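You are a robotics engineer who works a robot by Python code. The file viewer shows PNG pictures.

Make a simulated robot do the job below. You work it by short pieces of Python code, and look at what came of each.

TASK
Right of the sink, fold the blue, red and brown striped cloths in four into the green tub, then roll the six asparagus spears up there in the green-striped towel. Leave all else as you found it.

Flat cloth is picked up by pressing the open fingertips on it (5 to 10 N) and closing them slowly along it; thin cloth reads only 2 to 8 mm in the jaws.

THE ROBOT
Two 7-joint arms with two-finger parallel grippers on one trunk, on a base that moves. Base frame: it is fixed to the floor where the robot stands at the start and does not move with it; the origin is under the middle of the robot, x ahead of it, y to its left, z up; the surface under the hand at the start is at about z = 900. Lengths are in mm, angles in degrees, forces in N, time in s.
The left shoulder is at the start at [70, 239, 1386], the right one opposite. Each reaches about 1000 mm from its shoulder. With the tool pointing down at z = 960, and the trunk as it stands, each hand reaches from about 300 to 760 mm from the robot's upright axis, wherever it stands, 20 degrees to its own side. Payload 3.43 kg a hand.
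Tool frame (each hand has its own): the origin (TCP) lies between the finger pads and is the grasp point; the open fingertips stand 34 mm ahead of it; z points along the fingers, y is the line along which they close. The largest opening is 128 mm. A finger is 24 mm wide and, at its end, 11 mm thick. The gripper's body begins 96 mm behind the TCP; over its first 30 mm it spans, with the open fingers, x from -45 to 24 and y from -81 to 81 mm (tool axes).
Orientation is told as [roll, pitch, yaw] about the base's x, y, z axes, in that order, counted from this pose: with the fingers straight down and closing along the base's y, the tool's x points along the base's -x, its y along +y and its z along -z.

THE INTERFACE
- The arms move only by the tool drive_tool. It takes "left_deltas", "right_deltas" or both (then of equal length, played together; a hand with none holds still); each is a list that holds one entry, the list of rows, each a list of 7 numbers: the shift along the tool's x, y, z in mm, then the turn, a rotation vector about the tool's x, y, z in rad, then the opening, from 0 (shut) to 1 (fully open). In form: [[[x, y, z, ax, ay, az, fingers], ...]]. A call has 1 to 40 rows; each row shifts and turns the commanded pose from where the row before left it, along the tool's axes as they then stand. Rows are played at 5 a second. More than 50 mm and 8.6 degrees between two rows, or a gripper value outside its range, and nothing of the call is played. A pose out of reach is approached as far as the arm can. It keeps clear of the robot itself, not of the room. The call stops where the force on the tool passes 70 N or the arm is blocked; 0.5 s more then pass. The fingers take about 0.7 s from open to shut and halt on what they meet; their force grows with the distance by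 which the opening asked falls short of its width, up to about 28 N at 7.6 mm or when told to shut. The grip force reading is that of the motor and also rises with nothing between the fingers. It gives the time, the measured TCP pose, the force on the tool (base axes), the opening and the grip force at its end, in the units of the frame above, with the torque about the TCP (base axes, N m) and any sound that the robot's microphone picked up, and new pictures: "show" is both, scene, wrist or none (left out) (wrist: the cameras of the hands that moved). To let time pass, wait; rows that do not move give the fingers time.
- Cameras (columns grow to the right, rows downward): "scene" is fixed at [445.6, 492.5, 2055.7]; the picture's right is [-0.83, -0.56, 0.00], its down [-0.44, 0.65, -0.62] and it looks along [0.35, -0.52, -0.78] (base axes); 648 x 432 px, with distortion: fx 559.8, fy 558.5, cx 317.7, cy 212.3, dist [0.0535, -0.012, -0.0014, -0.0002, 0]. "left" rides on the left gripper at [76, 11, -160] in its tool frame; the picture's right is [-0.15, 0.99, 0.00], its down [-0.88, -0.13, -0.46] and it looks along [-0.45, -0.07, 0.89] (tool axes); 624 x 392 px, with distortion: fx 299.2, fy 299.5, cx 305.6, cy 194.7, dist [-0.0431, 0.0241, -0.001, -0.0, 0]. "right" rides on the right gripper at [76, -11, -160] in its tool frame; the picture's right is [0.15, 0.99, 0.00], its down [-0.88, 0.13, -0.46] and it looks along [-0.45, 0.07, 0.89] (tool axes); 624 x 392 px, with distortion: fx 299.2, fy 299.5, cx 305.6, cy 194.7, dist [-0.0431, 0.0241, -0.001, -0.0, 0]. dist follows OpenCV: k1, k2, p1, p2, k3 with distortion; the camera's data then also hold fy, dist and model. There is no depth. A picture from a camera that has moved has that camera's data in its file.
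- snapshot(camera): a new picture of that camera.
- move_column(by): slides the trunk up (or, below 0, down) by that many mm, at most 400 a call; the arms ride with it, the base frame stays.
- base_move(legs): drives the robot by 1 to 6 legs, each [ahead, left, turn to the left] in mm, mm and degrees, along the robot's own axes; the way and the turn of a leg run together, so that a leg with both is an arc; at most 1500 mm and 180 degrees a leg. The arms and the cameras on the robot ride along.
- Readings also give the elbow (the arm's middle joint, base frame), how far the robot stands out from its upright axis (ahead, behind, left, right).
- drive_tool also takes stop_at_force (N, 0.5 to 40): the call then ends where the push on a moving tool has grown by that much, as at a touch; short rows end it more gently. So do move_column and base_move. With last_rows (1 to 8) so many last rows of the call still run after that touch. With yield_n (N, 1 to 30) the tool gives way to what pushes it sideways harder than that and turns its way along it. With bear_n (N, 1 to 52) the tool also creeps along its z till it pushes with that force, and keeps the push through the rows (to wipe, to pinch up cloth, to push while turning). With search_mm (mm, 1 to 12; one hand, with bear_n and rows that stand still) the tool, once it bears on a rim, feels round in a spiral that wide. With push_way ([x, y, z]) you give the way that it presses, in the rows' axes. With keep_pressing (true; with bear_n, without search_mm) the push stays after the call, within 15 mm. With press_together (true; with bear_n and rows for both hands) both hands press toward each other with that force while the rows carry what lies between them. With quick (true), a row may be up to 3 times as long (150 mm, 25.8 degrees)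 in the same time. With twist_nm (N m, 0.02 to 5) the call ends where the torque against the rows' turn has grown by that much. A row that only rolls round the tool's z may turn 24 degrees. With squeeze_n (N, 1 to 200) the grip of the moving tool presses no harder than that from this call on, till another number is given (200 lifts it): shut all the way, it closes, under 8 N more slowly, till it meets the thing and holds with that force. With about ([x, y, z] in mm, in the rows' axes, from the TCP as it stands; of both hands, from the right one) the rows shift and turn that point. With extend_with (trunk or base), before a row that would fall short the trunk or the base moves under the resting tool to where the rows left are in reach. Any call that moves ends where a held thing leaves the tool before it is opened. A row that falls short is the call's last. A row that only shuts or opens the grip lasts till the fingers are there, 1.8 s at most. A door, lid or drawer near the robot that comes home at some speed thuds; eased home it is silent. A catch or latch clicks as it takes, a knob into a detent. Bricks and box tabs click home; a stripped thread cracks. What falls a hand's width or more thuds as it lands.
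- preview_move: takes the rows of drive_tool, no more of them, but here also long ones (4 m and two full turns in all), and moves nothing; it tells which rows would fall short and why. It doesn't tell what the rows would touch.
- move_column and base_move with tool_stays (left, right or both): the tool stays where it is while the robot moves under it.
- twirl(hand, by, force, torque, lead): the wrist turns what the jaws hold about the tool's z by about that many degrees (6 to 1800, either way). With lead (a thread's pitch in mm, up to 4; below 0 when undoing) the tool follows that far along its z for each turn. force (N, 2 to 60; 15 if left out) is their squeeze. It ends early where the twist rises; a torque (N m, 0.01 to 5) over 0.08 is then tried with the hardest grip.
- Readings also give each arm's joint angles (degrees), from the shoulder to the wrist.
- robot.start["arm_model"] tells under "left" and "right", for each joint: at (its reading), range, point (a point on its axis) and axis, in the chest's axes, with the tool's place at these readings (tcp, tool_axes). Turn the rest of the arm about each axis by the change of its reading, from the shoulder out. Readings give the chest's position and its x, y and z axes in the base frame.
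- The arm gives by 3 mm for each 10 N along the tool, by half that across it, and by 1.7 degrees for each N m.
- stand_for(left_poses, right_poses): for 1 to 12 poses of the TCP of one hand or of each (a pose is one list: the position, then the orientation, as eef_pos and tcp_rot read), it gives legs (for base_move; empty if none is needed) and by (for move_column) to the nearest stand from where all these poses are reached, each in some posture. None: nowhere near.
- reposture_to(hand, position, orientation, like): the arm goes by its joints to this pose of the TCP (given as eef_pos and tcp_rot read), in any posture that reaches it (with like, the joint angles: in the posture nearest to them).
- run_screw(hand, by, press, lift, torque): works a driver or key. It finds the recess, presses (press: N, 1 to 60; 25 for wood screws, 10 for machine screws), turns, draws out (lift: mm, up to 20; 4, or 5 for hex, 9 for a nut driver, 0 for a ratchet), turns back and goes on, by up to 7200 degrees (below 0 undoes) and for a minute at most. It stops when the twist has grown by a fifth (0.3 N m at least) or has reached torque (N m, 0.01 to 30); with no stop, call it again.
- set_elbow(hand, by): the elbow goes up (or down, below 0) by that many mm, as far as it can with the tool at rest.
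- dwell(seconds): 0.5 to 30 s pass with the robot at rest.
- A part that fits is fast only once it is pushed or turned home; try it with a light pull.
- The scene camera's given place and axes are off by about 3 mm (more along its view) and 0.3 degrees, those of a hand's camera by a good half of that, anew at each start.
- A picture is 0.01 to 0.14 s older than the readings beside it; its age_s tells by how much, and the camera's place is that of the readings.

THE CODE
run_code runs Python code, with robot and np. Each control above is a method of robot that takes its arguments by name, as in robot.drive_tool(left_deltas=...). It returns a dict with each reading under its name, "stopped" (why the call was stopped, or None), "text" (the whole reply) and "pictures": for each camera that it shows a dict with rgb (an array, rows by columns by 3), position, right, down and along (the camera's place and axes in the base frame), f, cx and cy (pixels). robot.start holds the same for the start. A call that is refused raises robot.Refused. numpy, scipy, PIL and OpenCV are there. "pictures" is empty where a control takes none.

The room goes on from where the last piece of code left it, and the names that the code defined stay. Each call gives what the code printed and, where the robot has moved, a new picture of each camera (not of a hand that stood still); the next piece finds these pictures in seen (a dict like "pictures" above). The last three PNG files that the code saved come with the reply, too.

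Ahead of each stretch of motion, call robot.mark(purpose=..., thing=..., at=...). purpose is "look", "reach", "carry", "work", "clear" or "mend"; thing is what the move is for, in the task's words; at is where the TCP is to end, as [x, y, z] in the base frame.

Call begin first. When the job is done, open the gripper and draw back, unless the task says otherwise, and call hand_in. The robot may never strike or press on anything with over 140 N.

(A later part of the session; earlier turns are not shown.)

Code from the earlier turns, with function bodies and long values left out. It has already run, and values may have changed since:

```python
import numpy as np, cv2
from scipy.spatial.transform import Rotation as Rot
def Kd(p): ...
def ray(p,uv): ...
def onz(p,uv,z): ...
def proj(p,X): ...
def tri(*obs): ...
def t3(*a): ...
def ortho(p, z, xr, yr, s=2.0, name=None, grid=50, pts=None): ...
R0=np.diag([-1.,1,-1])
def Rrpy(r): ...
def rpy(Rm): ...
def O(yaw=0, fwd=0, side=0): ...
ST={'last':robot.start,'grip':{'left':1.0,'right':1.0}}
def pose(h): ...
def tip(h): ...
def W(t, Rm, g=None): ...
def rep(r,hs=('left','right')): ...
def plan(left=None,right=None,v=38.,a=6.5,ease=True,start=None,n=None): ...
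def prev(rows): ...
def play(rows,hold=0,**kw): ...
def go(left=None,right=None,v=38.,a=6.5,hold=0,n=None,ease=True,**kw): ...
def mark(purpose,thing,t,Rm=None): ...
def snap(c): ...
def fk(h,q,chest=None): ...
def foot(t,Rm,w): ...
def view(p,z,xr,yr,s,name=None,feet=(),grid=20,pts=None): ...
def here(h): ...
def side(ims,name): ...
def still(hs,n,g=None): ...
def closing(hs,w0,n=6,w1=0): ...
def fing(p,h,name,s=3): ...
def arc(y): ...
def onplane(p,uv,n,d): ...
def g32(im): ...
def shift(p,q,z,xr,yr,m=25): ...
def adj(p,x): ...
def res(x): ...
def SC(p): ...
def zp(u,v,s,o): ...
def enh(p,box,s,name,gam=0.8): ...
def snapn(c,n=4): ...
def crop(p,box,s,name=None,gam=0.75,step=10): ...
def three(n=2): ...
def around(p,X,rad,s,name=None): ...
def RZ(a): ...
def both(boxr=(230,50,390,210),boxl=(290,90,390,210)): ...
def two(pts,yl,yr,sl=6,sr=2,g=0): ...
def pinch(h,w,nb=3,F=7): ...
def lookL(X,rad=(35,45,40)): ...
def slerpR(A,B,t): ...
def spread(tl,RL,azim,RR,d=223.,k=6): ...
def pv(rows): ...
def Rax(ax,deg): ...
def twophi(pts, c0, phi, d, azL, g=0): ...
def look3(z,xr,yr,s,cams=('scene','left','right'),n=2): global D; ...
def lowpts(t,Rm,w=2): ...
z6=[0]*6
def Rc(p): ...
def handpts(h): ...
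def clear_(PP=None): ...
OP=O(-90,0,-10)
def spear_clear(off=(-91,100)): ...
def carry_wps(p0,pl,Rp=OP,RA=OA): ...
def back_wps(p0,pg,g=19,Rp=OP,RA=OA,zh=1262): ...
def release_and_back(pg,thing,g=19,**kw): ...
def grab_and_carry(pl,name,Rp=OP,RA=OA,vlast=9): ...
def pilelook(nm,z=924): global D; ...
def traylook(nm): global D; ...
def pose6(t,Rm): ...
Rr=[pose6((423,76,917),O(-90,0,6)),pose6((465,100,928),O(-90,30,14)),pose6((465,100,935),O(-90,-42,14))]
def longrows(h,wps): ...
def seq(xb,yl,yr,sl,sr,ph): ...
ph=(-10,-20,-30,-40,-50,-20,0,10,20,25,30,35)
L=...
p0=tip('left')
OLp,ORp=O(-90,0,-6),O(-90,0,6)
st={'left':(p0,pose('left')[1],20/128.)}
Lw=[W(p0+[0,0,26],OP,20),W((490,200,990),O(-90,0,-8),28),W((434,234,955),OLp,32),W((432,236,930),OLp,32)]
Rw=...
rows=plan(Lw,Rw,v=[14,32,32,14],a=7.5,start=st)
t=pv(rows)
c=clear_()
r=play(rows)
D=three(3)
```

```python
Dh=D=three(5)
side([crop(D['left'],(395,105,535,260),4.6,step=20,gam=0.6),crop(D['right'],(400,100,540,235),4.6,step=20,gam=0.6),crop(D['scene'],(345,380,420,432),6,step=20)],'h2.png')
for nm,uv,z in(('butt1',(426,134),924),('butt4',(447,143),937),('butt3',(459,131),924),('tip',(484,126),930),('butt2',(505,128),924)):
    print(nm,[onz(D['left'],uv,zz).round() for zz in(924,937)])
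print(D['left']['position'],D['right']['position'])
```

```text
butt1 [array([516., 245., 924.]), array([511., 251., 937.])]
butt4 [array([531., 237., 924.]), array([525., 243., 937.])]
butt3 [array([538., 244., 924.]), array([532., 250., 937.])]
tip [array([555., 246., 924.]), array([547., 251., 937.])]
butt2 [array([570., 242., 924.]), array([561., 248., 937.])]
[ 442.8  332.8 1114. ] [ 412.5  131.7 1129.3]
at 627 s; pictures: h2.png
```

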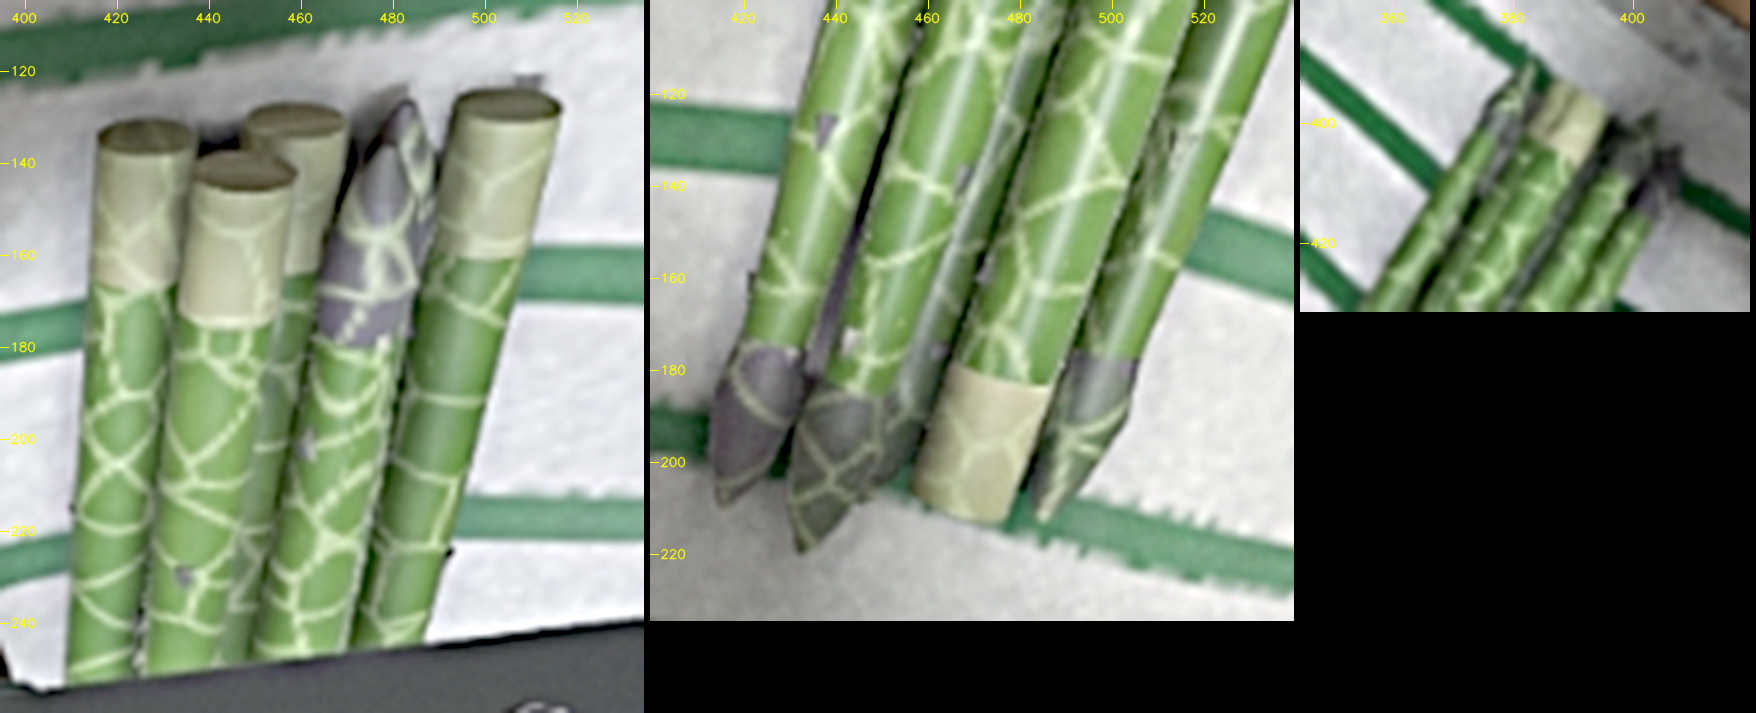

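```python
go([W((432,236,918.5),OLp,31)],[W((423,76,918.5),ORp,32)],v=5,ease=False)
rows={'left':[z6+[31/128]]*3+[z6+[18/128],z6+[0]],'right':[z6+[32/128]]*3+[z6+[18/128],z6+[0]]}
r=play(rows,bear_n=7,squeeze_n=200)
D=three(3)
side([crop(D['left'],(200,60,540,270),2.5,step=20,gam=0.6),crop(D['right'],(200,60,540,270),2.5,step=20,gam=0.6)],'h3.png')
```

```text
t 628.5 stopped: None
  left tip [432.  235.1 918.3] rpy [0.0, -6.2, -89.8] F [0.6, -0.1, 0.0] w 30.7 gf 0.0 q [72, 54, -105, 127, 65, -68, -12] elb [331.0, 567.9, 1296.0]
  right tip [422.8  75.6 918.3] rpy [0.0, 6.4, -90.0] F [0.3, 0.3, 0.0] w 31.7 gf 0.0 q [94, -1, -129, 111, -106, 47, 27] elb [498.0, -208.0, 1399.0]
  | left joints allow a turn about the tool's z of: [170.0, -190.0]
  | right joints allow a turn about the tool's z of: [180.0, -210.0]
t 630.2 stopped: None
  left tip [431.7 234.4 917.5] rpy [-0.2, -6.1, -90.2] F [-0.7, 0.4, 7.2] w 2.1 gf 21.5 q [72, 54, -104, 126, 65, -68, -13] elb [332.0, 567.0, 1295.0]
  right tip [422.1  76.7 917.2] rpy [0.1, 6.4, -89.8] F [-0.4, 0.5, 7.2] w 2.3 gf 17.3 q [94, -1, -129, 111, -106, 47, 27] elb [498.0, -207.0, 1398.0]
  | left_mean force: [-0.16, 0.15, 6.21]
  | right_mean force: [0.07, -0.1, 6.23]
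  | left joints allow a turn about the tool's z of: [170.0, -190.0]
  | right joints allow a turn about the tool's z of: [190.0, -210.0]
at 632 s; pictures: scene, right, left, h3.png
```

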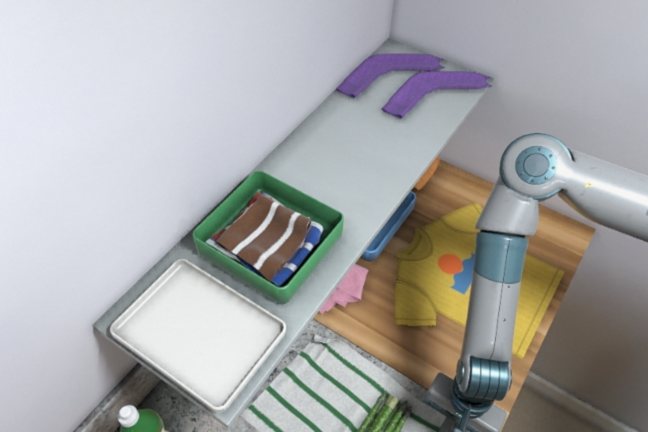

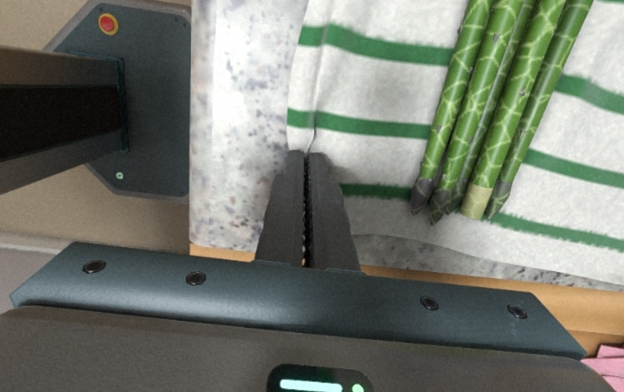

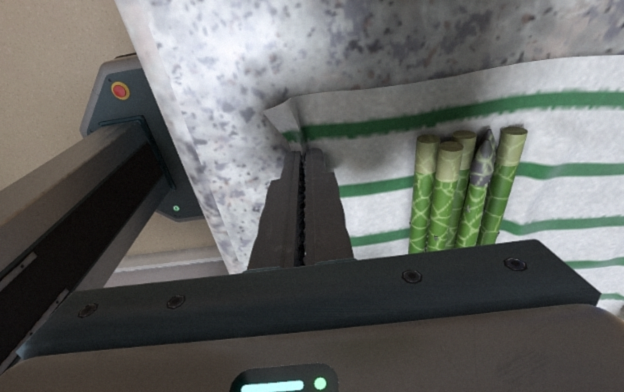

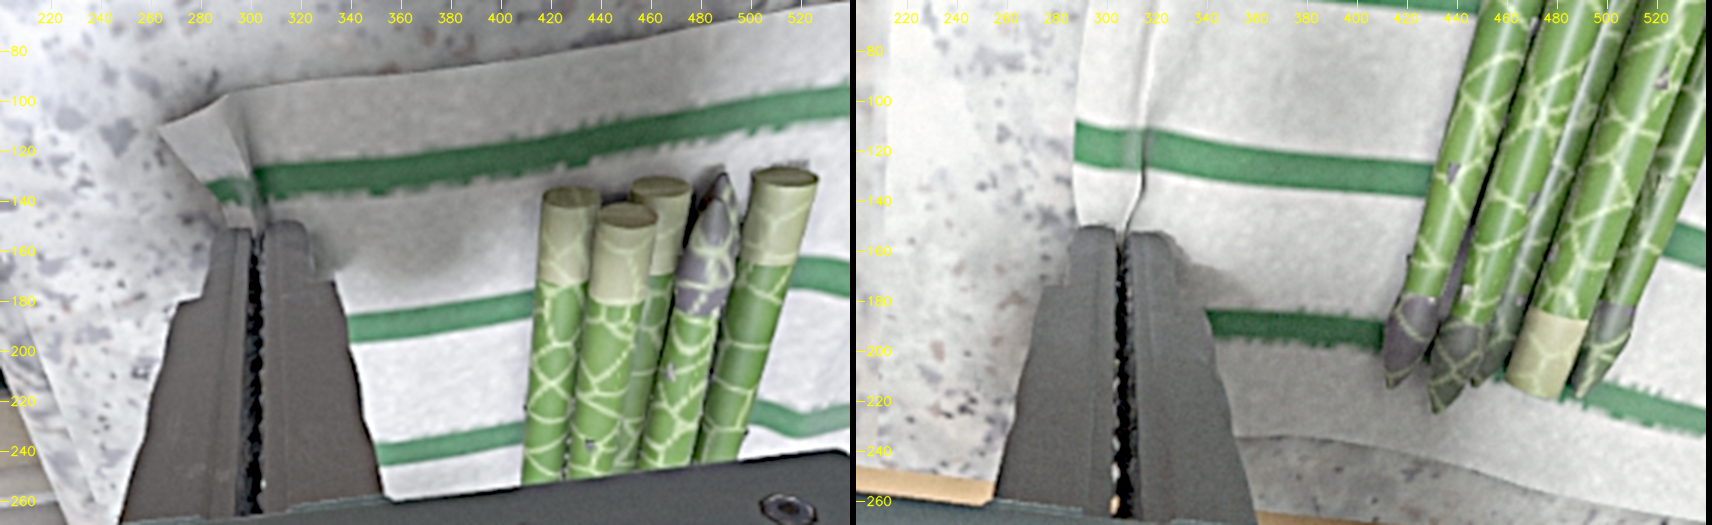

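```python
P=[(433,930),(440,955),(462,981),(500,993),(538,979),(562,963),(584,953)]
dxr=(-9,-9,-8,-2,5,8,8);dzr=(0,1,4,6,4,1,0)
Lw=[W((x,235,z),OLp,0) for x,z in P]
Rw=[W((x+a,76.5,z+b),ORp,0) for (x,z),a,b in zip(P,dxr,dzr)]
rows=plan(Lw,Rw,v=[9,14,18,18,16,12,8])
t=pv(rows);c=clear_();print(t,c)
assert 'every row' in t
mark('work','green-striped towel, fold hem over the spears',Lw[-1][0],OLp)
r=play(rows)
def rolllook(nm,z=935,xr=(440,640)):
    global D
    D=three(3)
    side([crop(D['left'],(100,0,520,270),2.0,step=50,gam=0.6),crop(D['right'],(100,0,520,270),2.0,step=50,gam=0.6)],nm+'b.png')
    side([view(D[c],z,xr,(0,310),1.8,grid=20) for c in('scene','left','right')],nm+'a.png')
rolllook('f1')
```

```text
n=19 every row is in reach {}
t 636.6 stopped: None
  left tip [584.3 234.9 950.7] rpy [0.3, -5.8, -89.8] F [0.3, -1.0, 0.0] w 2.1 gf 21.1 q [78, 46, -99, 103, 80, -70, -31] elb [385.0, 522.0, 1318.0]
  right tip [592.8  75.5 951.7] rpy [0.0, 5.9, -90.2] F [-0.4, 1.3, -0.3] w 2.1 gf 27.9 q [94, 2, -123, 84, -81, 52, -12] elb [499.0, -231.0, 1397.0]
  | left joints allow a turn about the tool's z of: [140.0, -200.0]
  | right joints allow a turn about the tool's z of: [200.0, -160.0]
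at 637 s; pictures: scene, right, left, f1b.png, f1a.png
```

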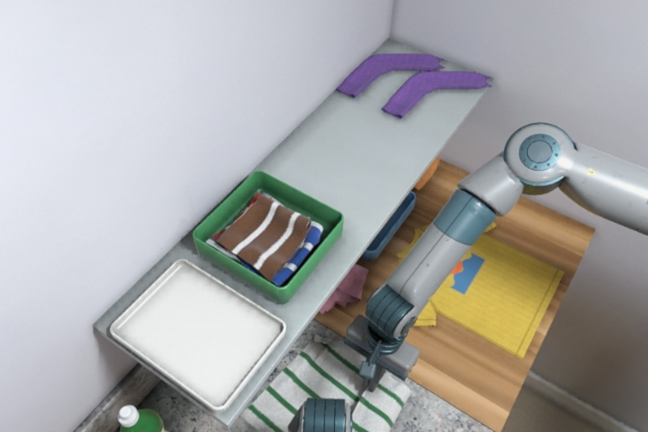

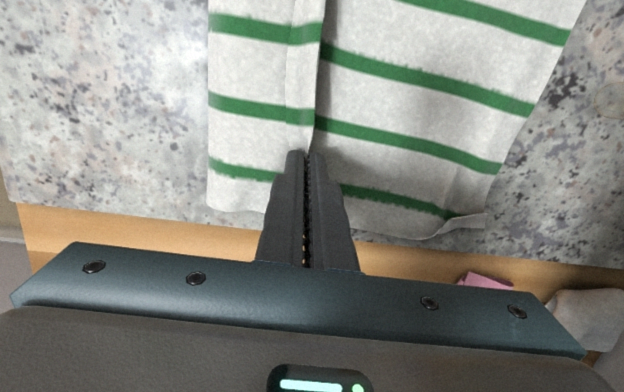

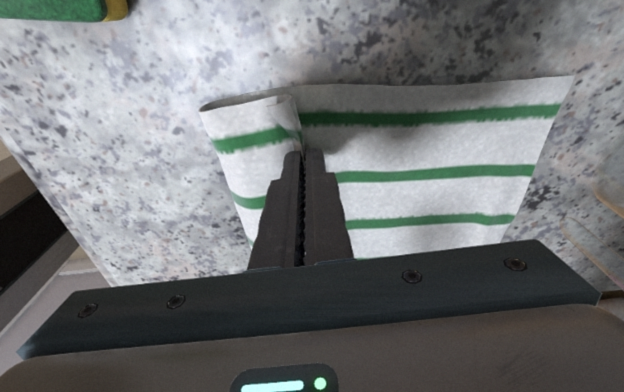

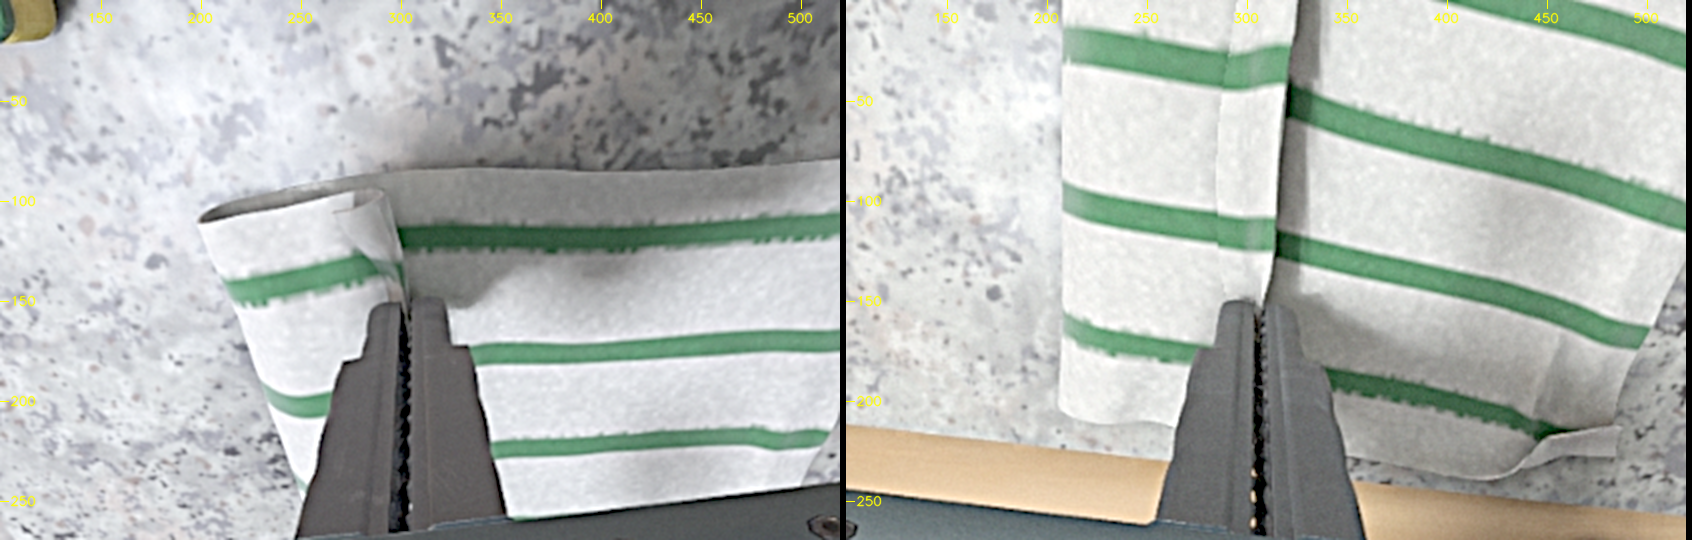

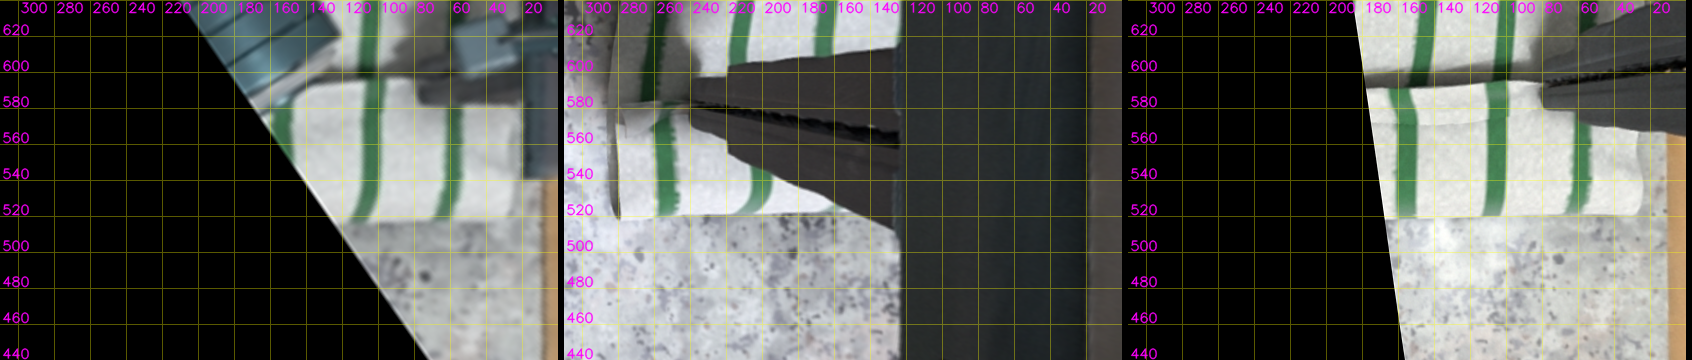

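```python
Lw=[W((610,235,950),O(-90,3,-6),0),W((616,235,938),O(-90,3,-6),0),W((614,235,922.5),O(-90,1,-6),0)]
Rw=[W((617,76,951),O(-90,3,6),0),W((620,76,938),O(-90,3,6),0),W((616,76,922.5),O(-90,1,6),0)]
rows=plan(Lw,Rw,v=[5,4.5,4],ease=False)
t=pv(rows);c=clear_();print(t,c)
assert 'every row' in t and all(v[0]>12 for k,v in c.items() if k[1]!='counter')
mark('work','green-striped towel, close it round the spears',Lw[-1][0],OLp)
r=play(rows,stop_at_force=8)
rolllook('f2',xr=(480,680))
```

```text
n=13 every row is in reach {('left', 'shelf'): (32, 13), ('right', 'shelf'): (30, 13)}
t 640.0 stopped: None
  left tip [614. 235. 923.] rpy [1.1, -6.1, -90.4] F [1.1, -0.8, 1.1] w 2.1 gf 21.0 q [76, 43, -99, 95, 80, -67, -36] elb [395.0, 506.0, 1301.0]
  right tip [616.1  75.5 922.5] rpy [0.9, 6.1, -90.0] F [0.8, 0.8, 1.6] w 2.1 gf 27.8 q [90, 2, -123, 78, -82, 52, -16] elb [499.0, -223.0, 1370.0]
  | left joints allow a turn about the tool's z of: [130.0, -210.0]
  | right joints allow a turn about the tool's z of: [200.0, -150.0]
at 642 s; pictures: scene, right, left, f2b.png, f2a.png
```

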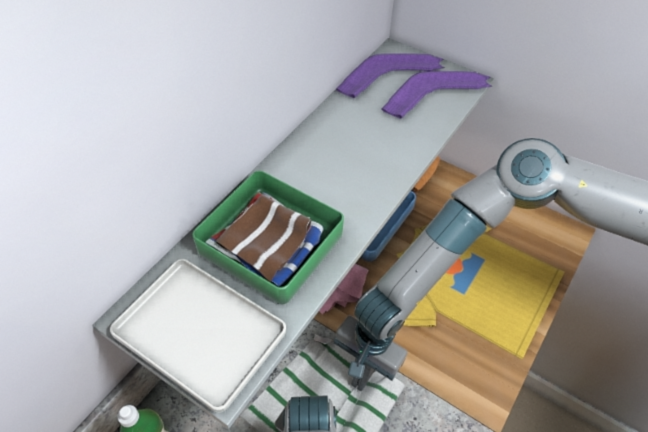

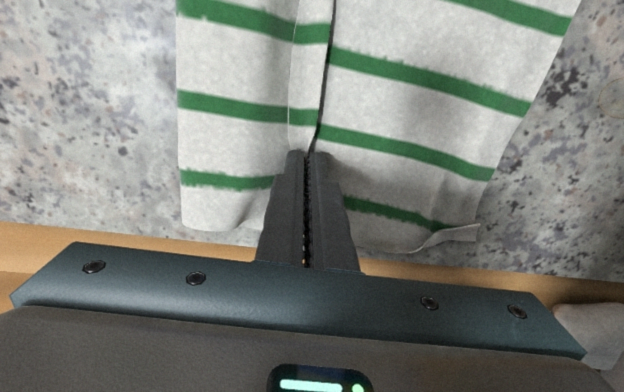

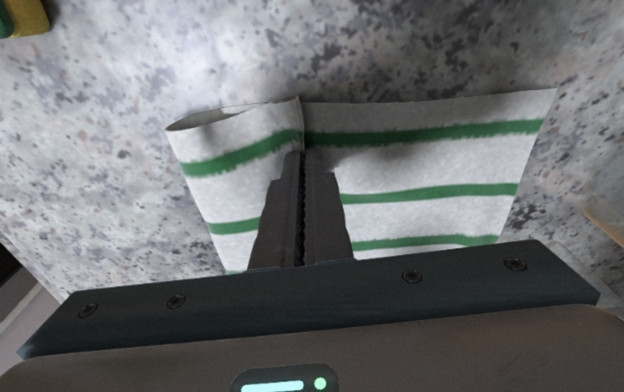

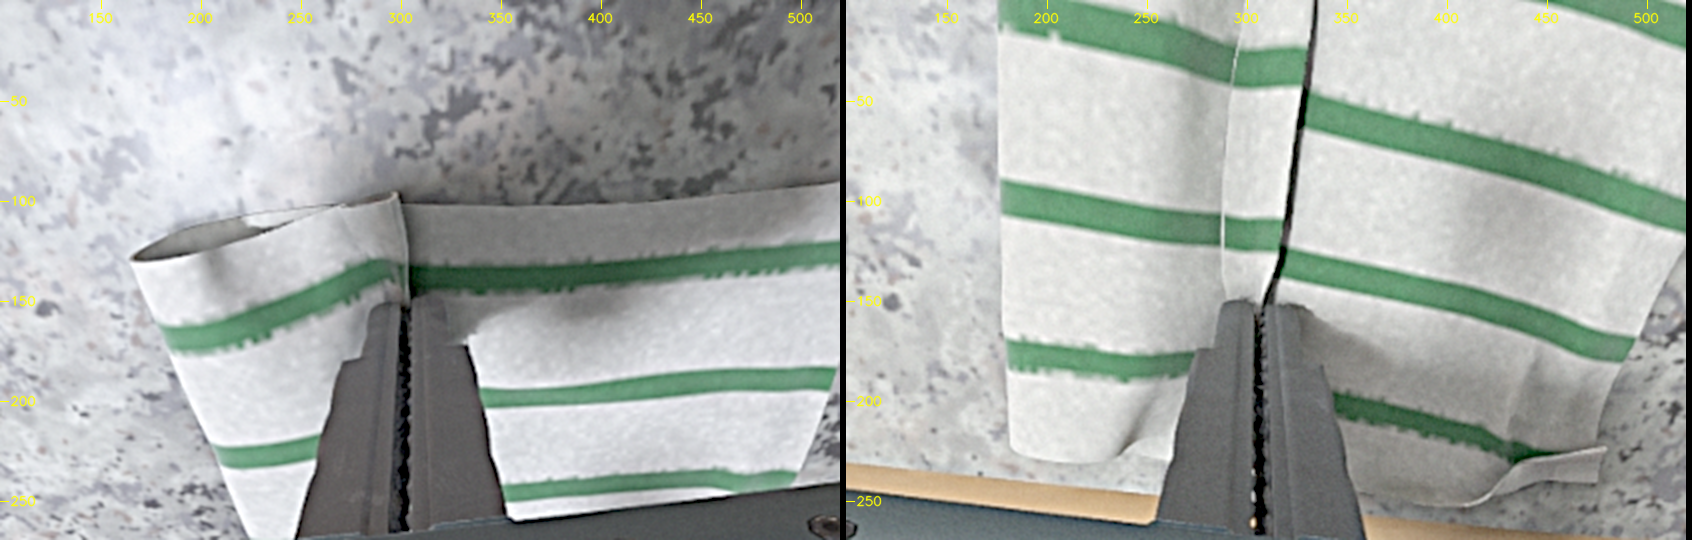

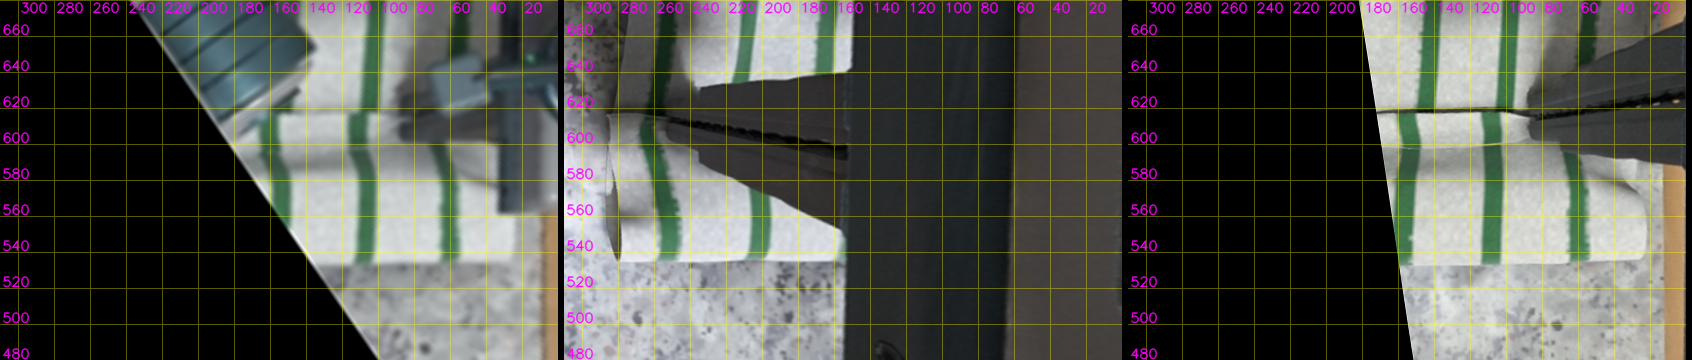

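```python
Lw=[W((590,235,922.5),OLp,0),W((505,235,922.5),OLp,0)]
Rw=[W((591,76,922.5),ORp,0),W((505,76,922.5),ORp,0)]
rows=plan(Lw,Rw,v=[6,11])
t=pv(rows);c=clear_();print(t,c)
assert 'every row' in t
mark('work','green-striped towel, snug it round the spears',Lw[-1][0],OLp)
r=play(rows)
rolllook('f3',xr=(400,620))
```

```text
n=14 every row is in reach {('left', 'shelf'): (32, 0), ('right', 'shelf'): (29, 0)}
t 645.5 stopped: None
  left tip [505.2 235.  922.8] rpy [-0.3, -6.0, -89.7] F [1.4, -0.9, 0.9] w 2.1 gf 20.8 q [75, 50, -102, 115, 73, -67, -22] elb [357.0, 547.0, 1303.0]
  right tip [505.4  75.9 922.6] rpy [0.0, 6.0, -90.0] F [2.3, 0.9, 2.8] w 2.1 gf 28.2 q [94, 1, -127, 99, -93, 47, 8] elb [499.0, -223.0, 1398.0]
  | left joints allow a turn about the tool's z of: [150.0, -200.0]
  | right joints allow a turn about the tool's z of: [170.0, -170.0]
at 646 s; pictures: scene, right, left, f3b.png, f3a.png
```

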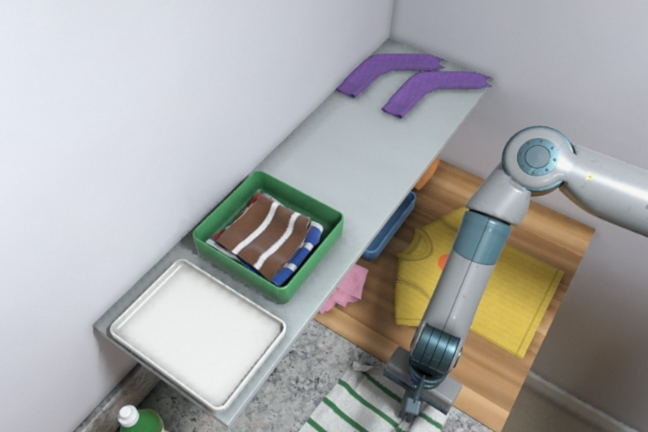

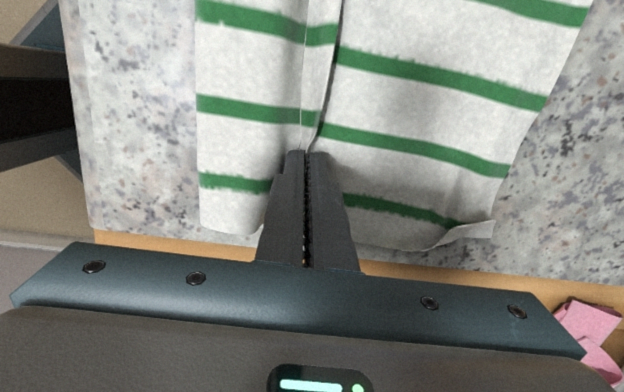

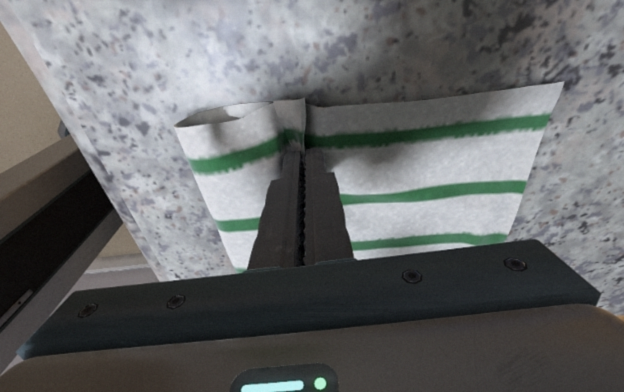

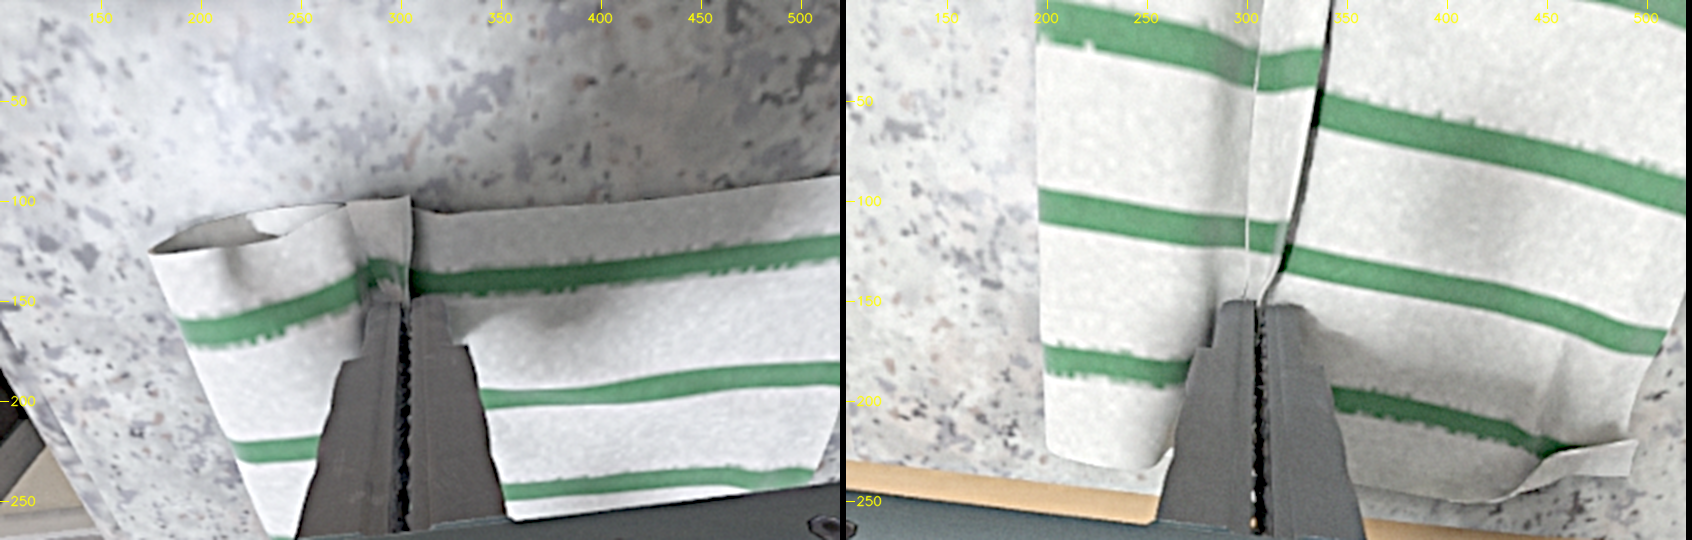

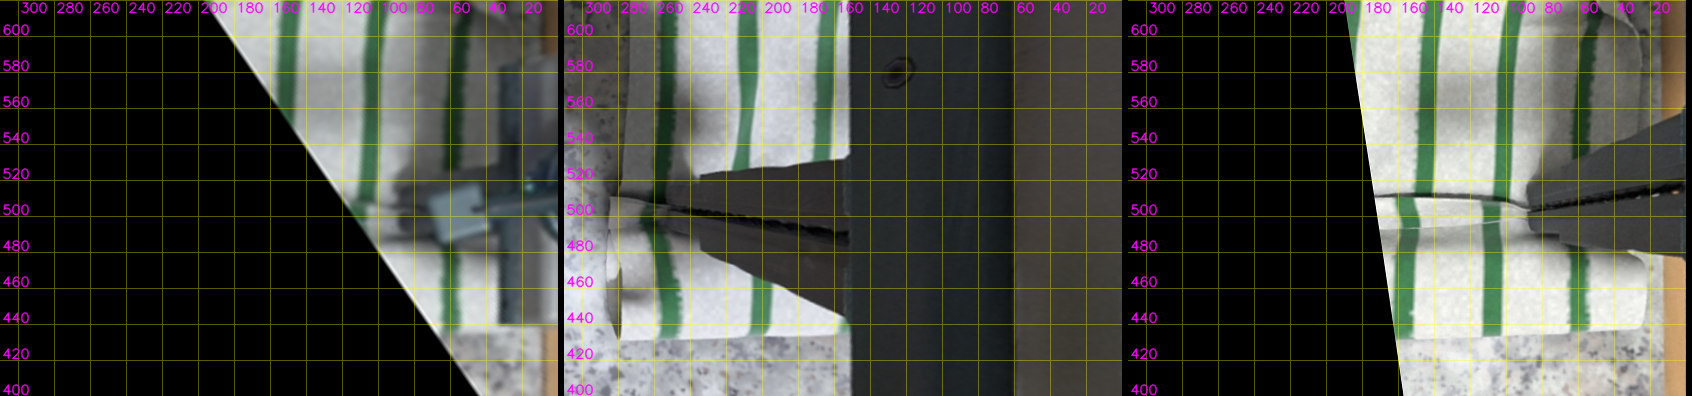

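```python
yL,yR,sL,sR=197,105,-9,15
def OL(f): return O(-90,f,sL)
def OR(f): return O(-90,f,sR)
Lw=[W((511,235,924),OLp,16),W((512,234,950),OLp,22),W((490,215,962),O(-90,2,-8),60),W((464,yL,955),OL(3),80)]
Rw=[W((511,76,924),ORp,16),W((512,77,950),ORp,22),W((490,92,963),O(-90,2,11),60),W((464,yR,956),OR(3),80)]
rows=plan(Lw,Rw,v=[2.5,11,16,14])
t=pv(rows);c=clear_();print(t,c)
assert 'every row' in t
mark('reach','towel bundle with the asparagus',(464,yL,921),OL(3))
r=play(rows)
rolllook('f4',xr=(400,620))
```

```text
n=11 every row is in reach {}
t 648.4 stopped: None
  left tip [464.  196.8 955.4] rpy [3.2, -9.1, -90.0] F [0.6, -0.2, -0.8] w 80.3 gf 0.0 q [74, 51, -100, 127, 67, -69, -10] elb [351.0, 553.0, 1303.0]
  right tip [463.8 105.3 955.1] rpy [3.2, 15.0, -89.8] F [1.1, 0.0, -0.2] w 80.3 gf 0.0 q [96, 3, -125, 111, -109, 43, 26] elb [499.0, -238.0, 1412.0]
  | left joints allow a turn about the tool's z of: [180.0, -190.0]
  | right joints allow a turn about the tool's z of: [200.0, -220.0]
at 648 s; pictures: scene, right, left, f4b.png, f4a.png
```

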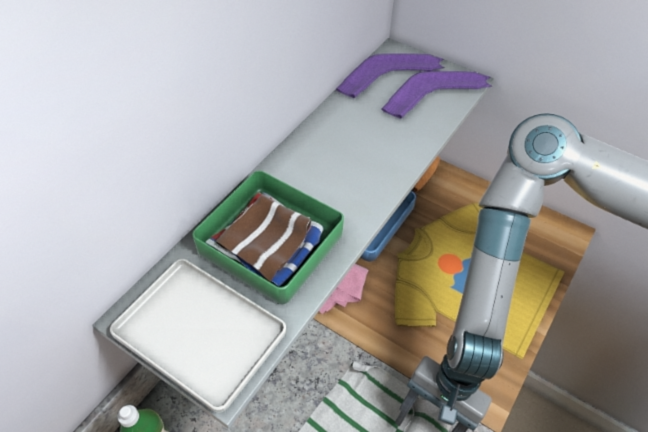

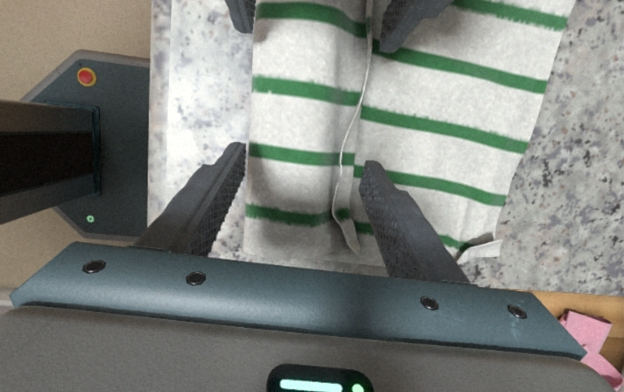

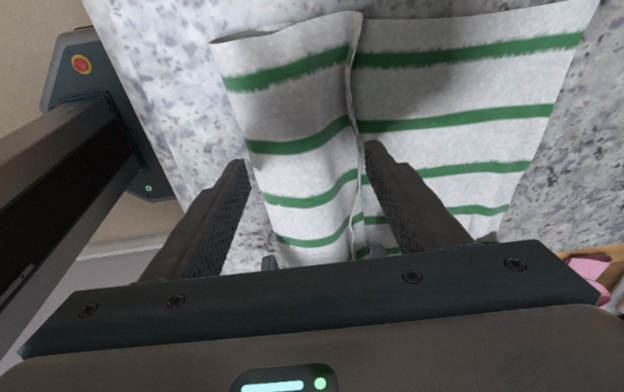

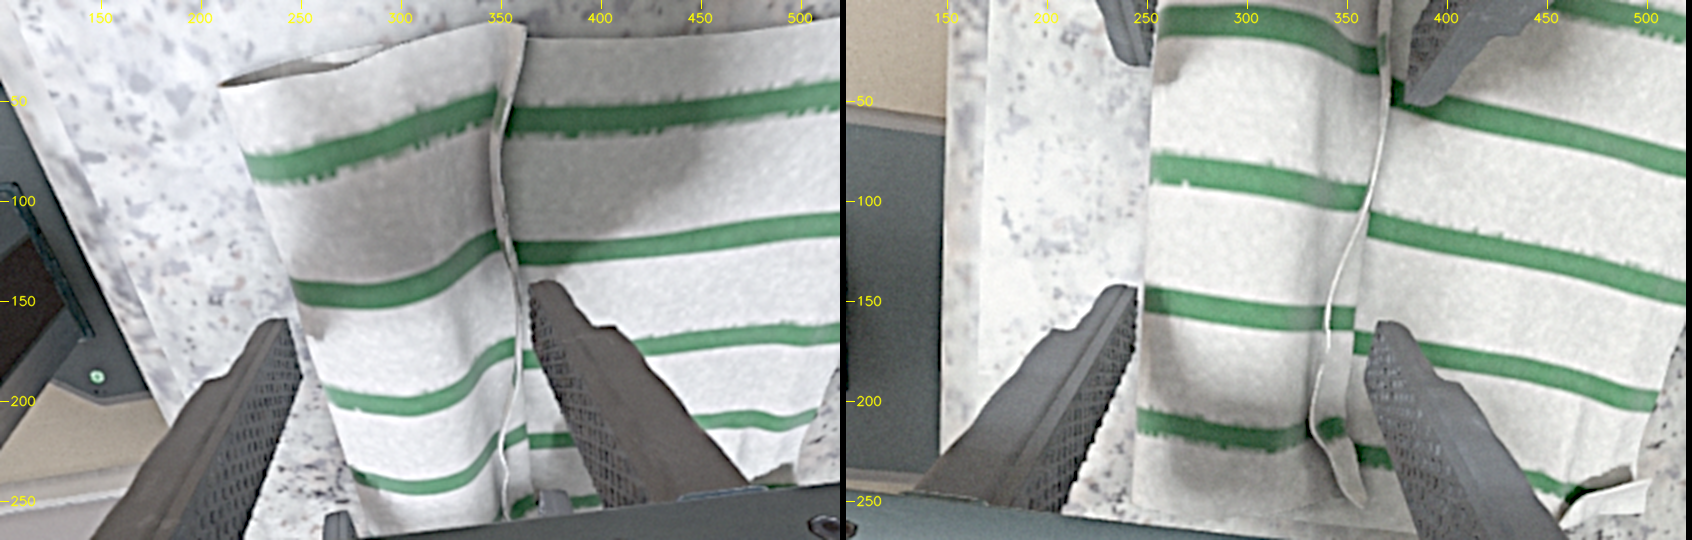

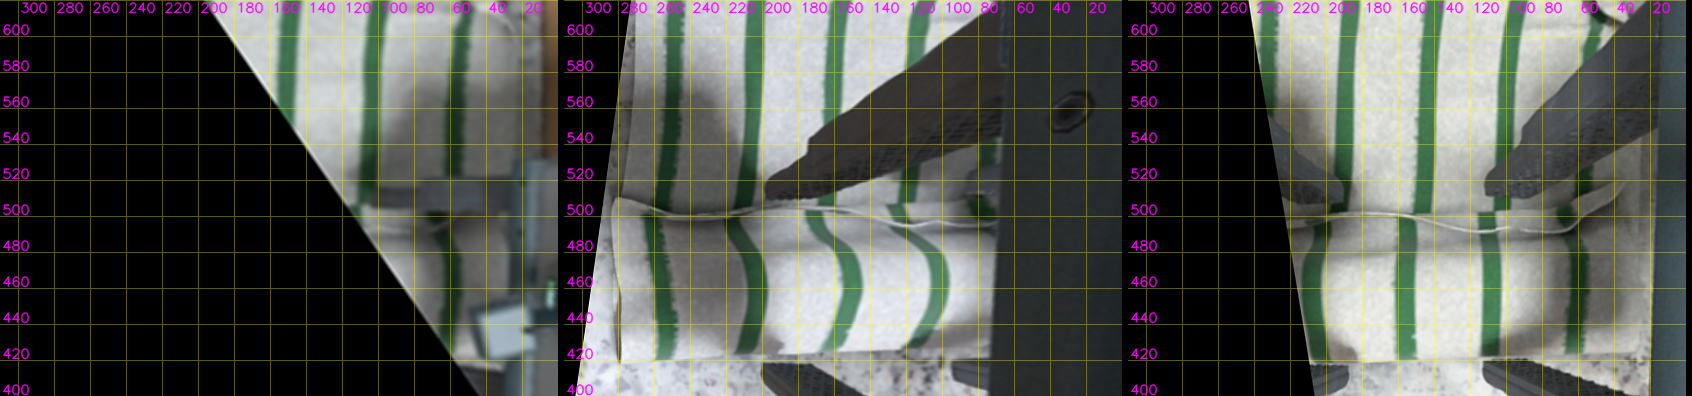

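```python
def zfor(Rm,w,zmin=918.0):
    Fg=np.array([[x,y,0] for x in(-12,12) for y in(-w/2-11,w/2+11)])
    return zmin-(Fg@Rm.T)[:,2].min()
Lw=[W((462,yL,946),OL(1),97),W((461.5,yL,zfor(OL(0),97,917.6)),OL(0),97)]
Rw=[W((462,yR,947),OR(1),97),W((461.5,yR,zfor(OR(0),97,917.6)),OR(0),97)]
rows=plan(Lw,Rw,v=[5,7])
print(pv(rows),Lw[-1][0],Rw[-1][0])
r=play(rows)
Lw=[W((455,yL,Lw[-1][0][2]),OL(0),70)];Rw=[W((455,yR,Rw[-1][0][2]),OR(0),70)]
rows=plan(Lw,Rw,n=2,ease=False)
for h in rows: rows[h].append(z6+[30/128])
r=play(rows,squeeze_n=7)
rolllook('f5',xr=(400,620))
```

```text
n=8 every row is in reach [461.5        197.         919.47721358] [461.5        105.         920.70582854]
t 650.5 stopped: None
  left tip [460.9 197.1 919.3] rpy [-0.1, -9.2, -90.0] F [0.2, 0.1, -0.3] w 97.5 gf 0.0 q [72, 50, -102, 122, 68, -66, -14] elb [355.0, 545.0, 1290.0]
  right tip [461.6 105.2 920.5] rpy [-0.1, 14.9, -90.3] F [1.2, 0.0, -0.1] w 97.5 gf 0.0 q [92, 3, -127, 106, -106, 40, 21] elb [500.0, -233.0, 1386.0]
  | left joints allow a turn about the tool's z of: [170.0, -190.0]
  | right joints allow a turn about the tool's z of: [210.0, -200.0]
t 654.0 stopped: None
  left tip [456.6 197.2 920.8] rpy [0.4, -8.5, -89.9] F [2.3, 0.4, 2.7] w 59.0 gf 6.9 q [72, 50, -103, 123, 66, -67, -12] elb [355.0, 545.0, 1289.0]
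  right tip [454.9 104.5 921.6] rpy [0.0, 14.7, -89.7] F [1.0, -0.6, 2.6] w 59.0 gf 4.8 q [92, 3, -127, 107, -107, 40, 22] elb [500.0, -233.0, 1386.0]
  | left joints allow a turn about the tool's z of: [170.0, -190.0]
  | right joints allow a turn about the tool's z of: [210.0, -210.0]
at 655 s; pictures: scene, right, left, f5b.png, f5a.png
```

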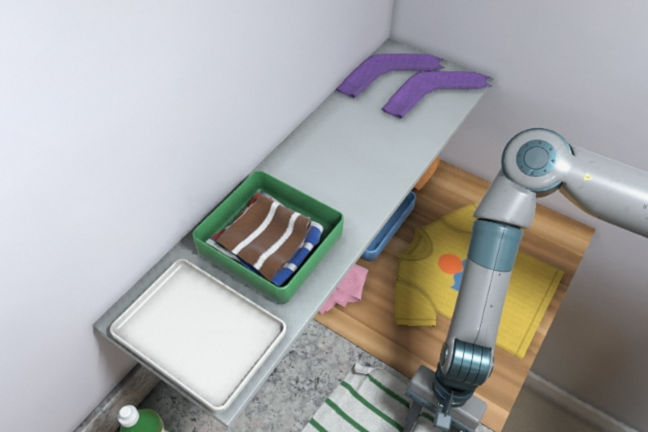

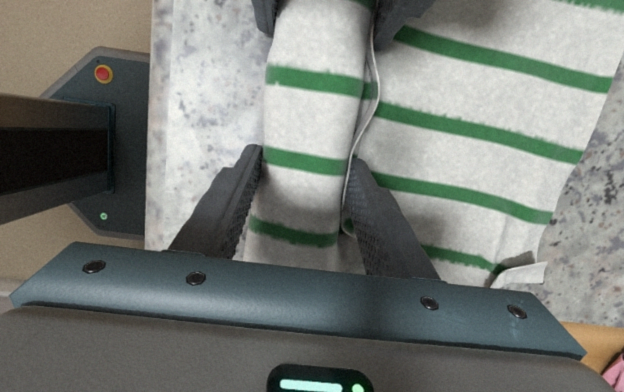

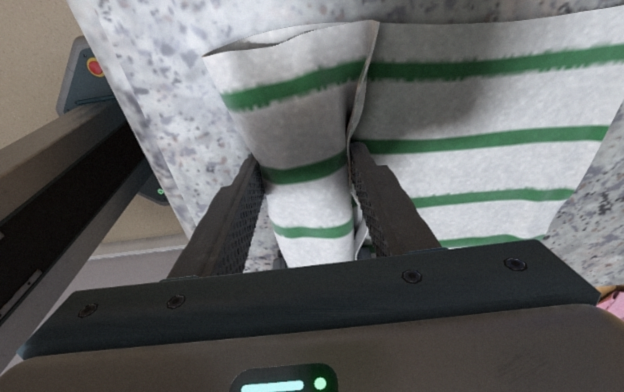

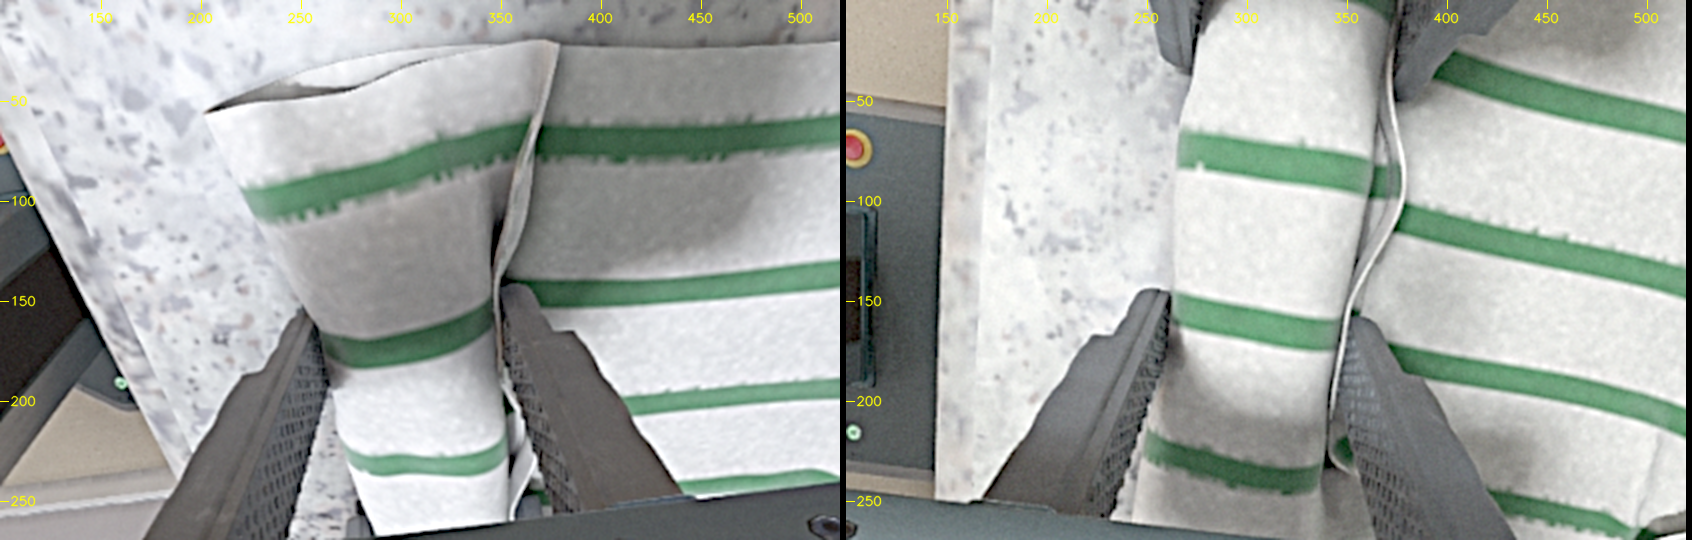

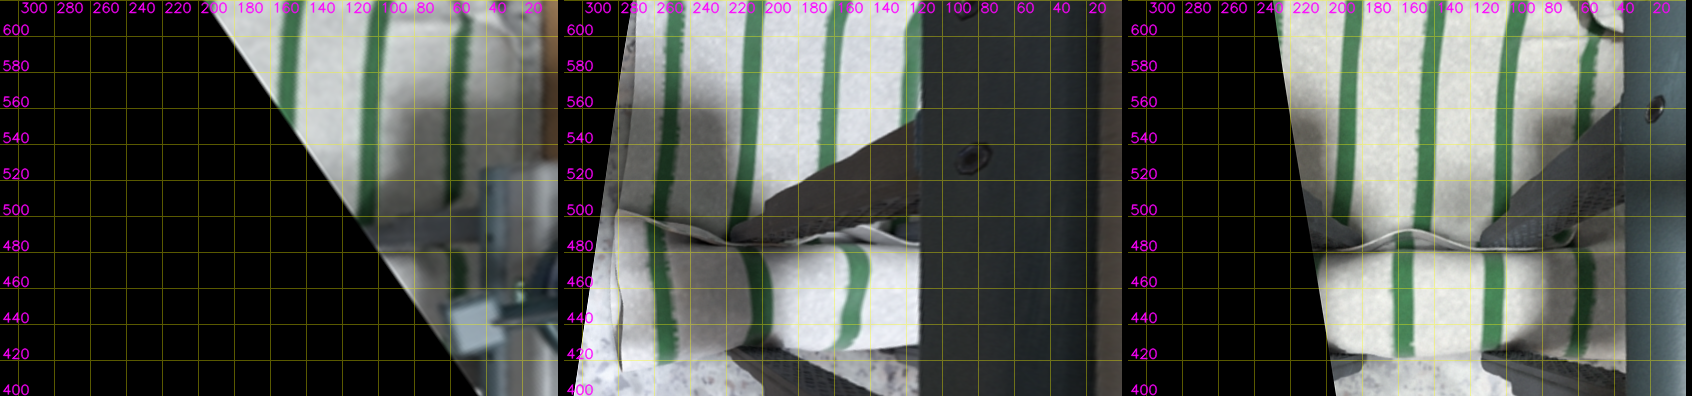

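```python
def turn_wps(h,f0,f1,x0,x1,w,zmin0,zmin1,y=None,n=5):
    Of=OL if h=='left' else OR; y=y or (yL if h=='left' else yR);out=[]
    for u in np.linspace(0,1,n+1)[1:]:
        f=f0+(f1-f0)*u;Rm=Of(f)
        out.append(W((x0+(x1-x0)*u,y,zfor(Rm,w,zmin0+(zmin1-zmin0)*u)),Rm))
    return out
Lw=turn_wps('left',0,-48,456,452,59,919.5,919.5)
Rw=turn_wps('right',0,-48,455,452,59,919.5,919.5)
rows=plan(Lw,Rw,v=10,a=4.5)
t=pv(rows);c=clear_();print(t,c,[w[0].round() for w in Lw],lowpts(Rw[-1][0],Rw[-1][1],59))
if 'every row' in t and all(v[0]>12 for k,v in c.items()):
    mark('work','roll the asparagus up in the towel',Lw[-1][0],Lw[-1][1])
    r=play(rows)
    rolllook('g1',xr=(400,620))
```

```text
n=13 every row is in reach {('left', 'shelf'): (6, 13), ('left', 'tray'): (31, 13), ('right', 'shelf'): (7, 12)} [array([455., 197., 928.]), array([454., 197., 935.]), array([454., 197., 941.]), array([453., 197., 946.]), array([452., 197., 951.])] (array([[603.,  55., 966.],
       [603., 121., 984.]]), array([479., 101., 920.]))
at 655 s; pictures: scene
```

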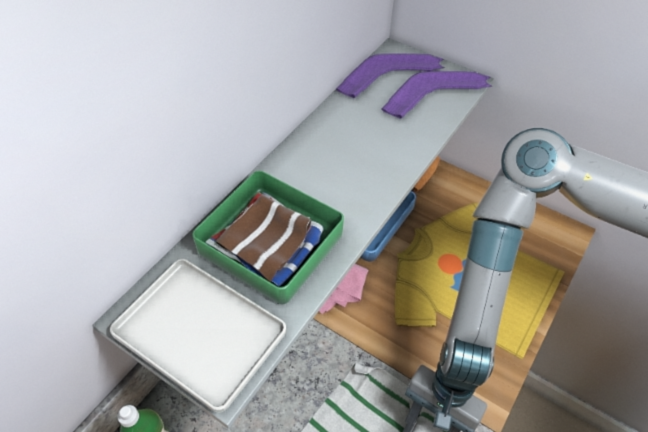

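```python
Lw=turn_wps('left',0,-48,456,424,59,919.5,919.5)
Rw=turn_wps('right',0,-48,455,424,59,919.5,919.5)
rows=plan(Lw,Rw,v=10,a=4.5)
t=pv(rows);c=clear_();print(t,c)
L=[(w[0],w[1]) for w in Lw]+[((450,yL,985),OL(-30)),((425,yL,990),OL(0)),((410,yL,975),OL(25)),((430,yL,940),OL(30)),((430,yL,940),OL(35)),((430,yL,940),OL(40))]
R_=[(w[0],w[1]) for w in Rw]+[(Rw[-1][0],Rw[-1][1])]*6
print(pv({'left':longrows('left',L),'right':longrows('right',R_)}))
R_=[(w[0],w[1]) for w in Rw]+[((450,yR,985),OR(-30)),((425,yR,990),OR(0)),((410,yR,975),OR(25)),((430,yR,940),OR(30)),((430,yR,940),OR(35)),((430,yR,940),OR(40))]
L=[(w[0],w[1]) for w in Lw]+[(Lw[-1][0],Lw[-1][1])]*6
print(pv({'left':longrows('left',L),'right':longrows('right',R_)}))
```

```text
n=13 every row is in reach {('left', 'shelf'): (22, 10), ('right', 'shelf'): (23, 11)}
n=11 left hand would fall short: row 8, 9, 10, 11 (row 8: joint 4 at its end ; short by 13.0 mm and 9.0 degrees; the last pose is in reach with the trunk moved by 50.0 mm)
n=11 every row is in reach
at 655 s; pictures: scene
```

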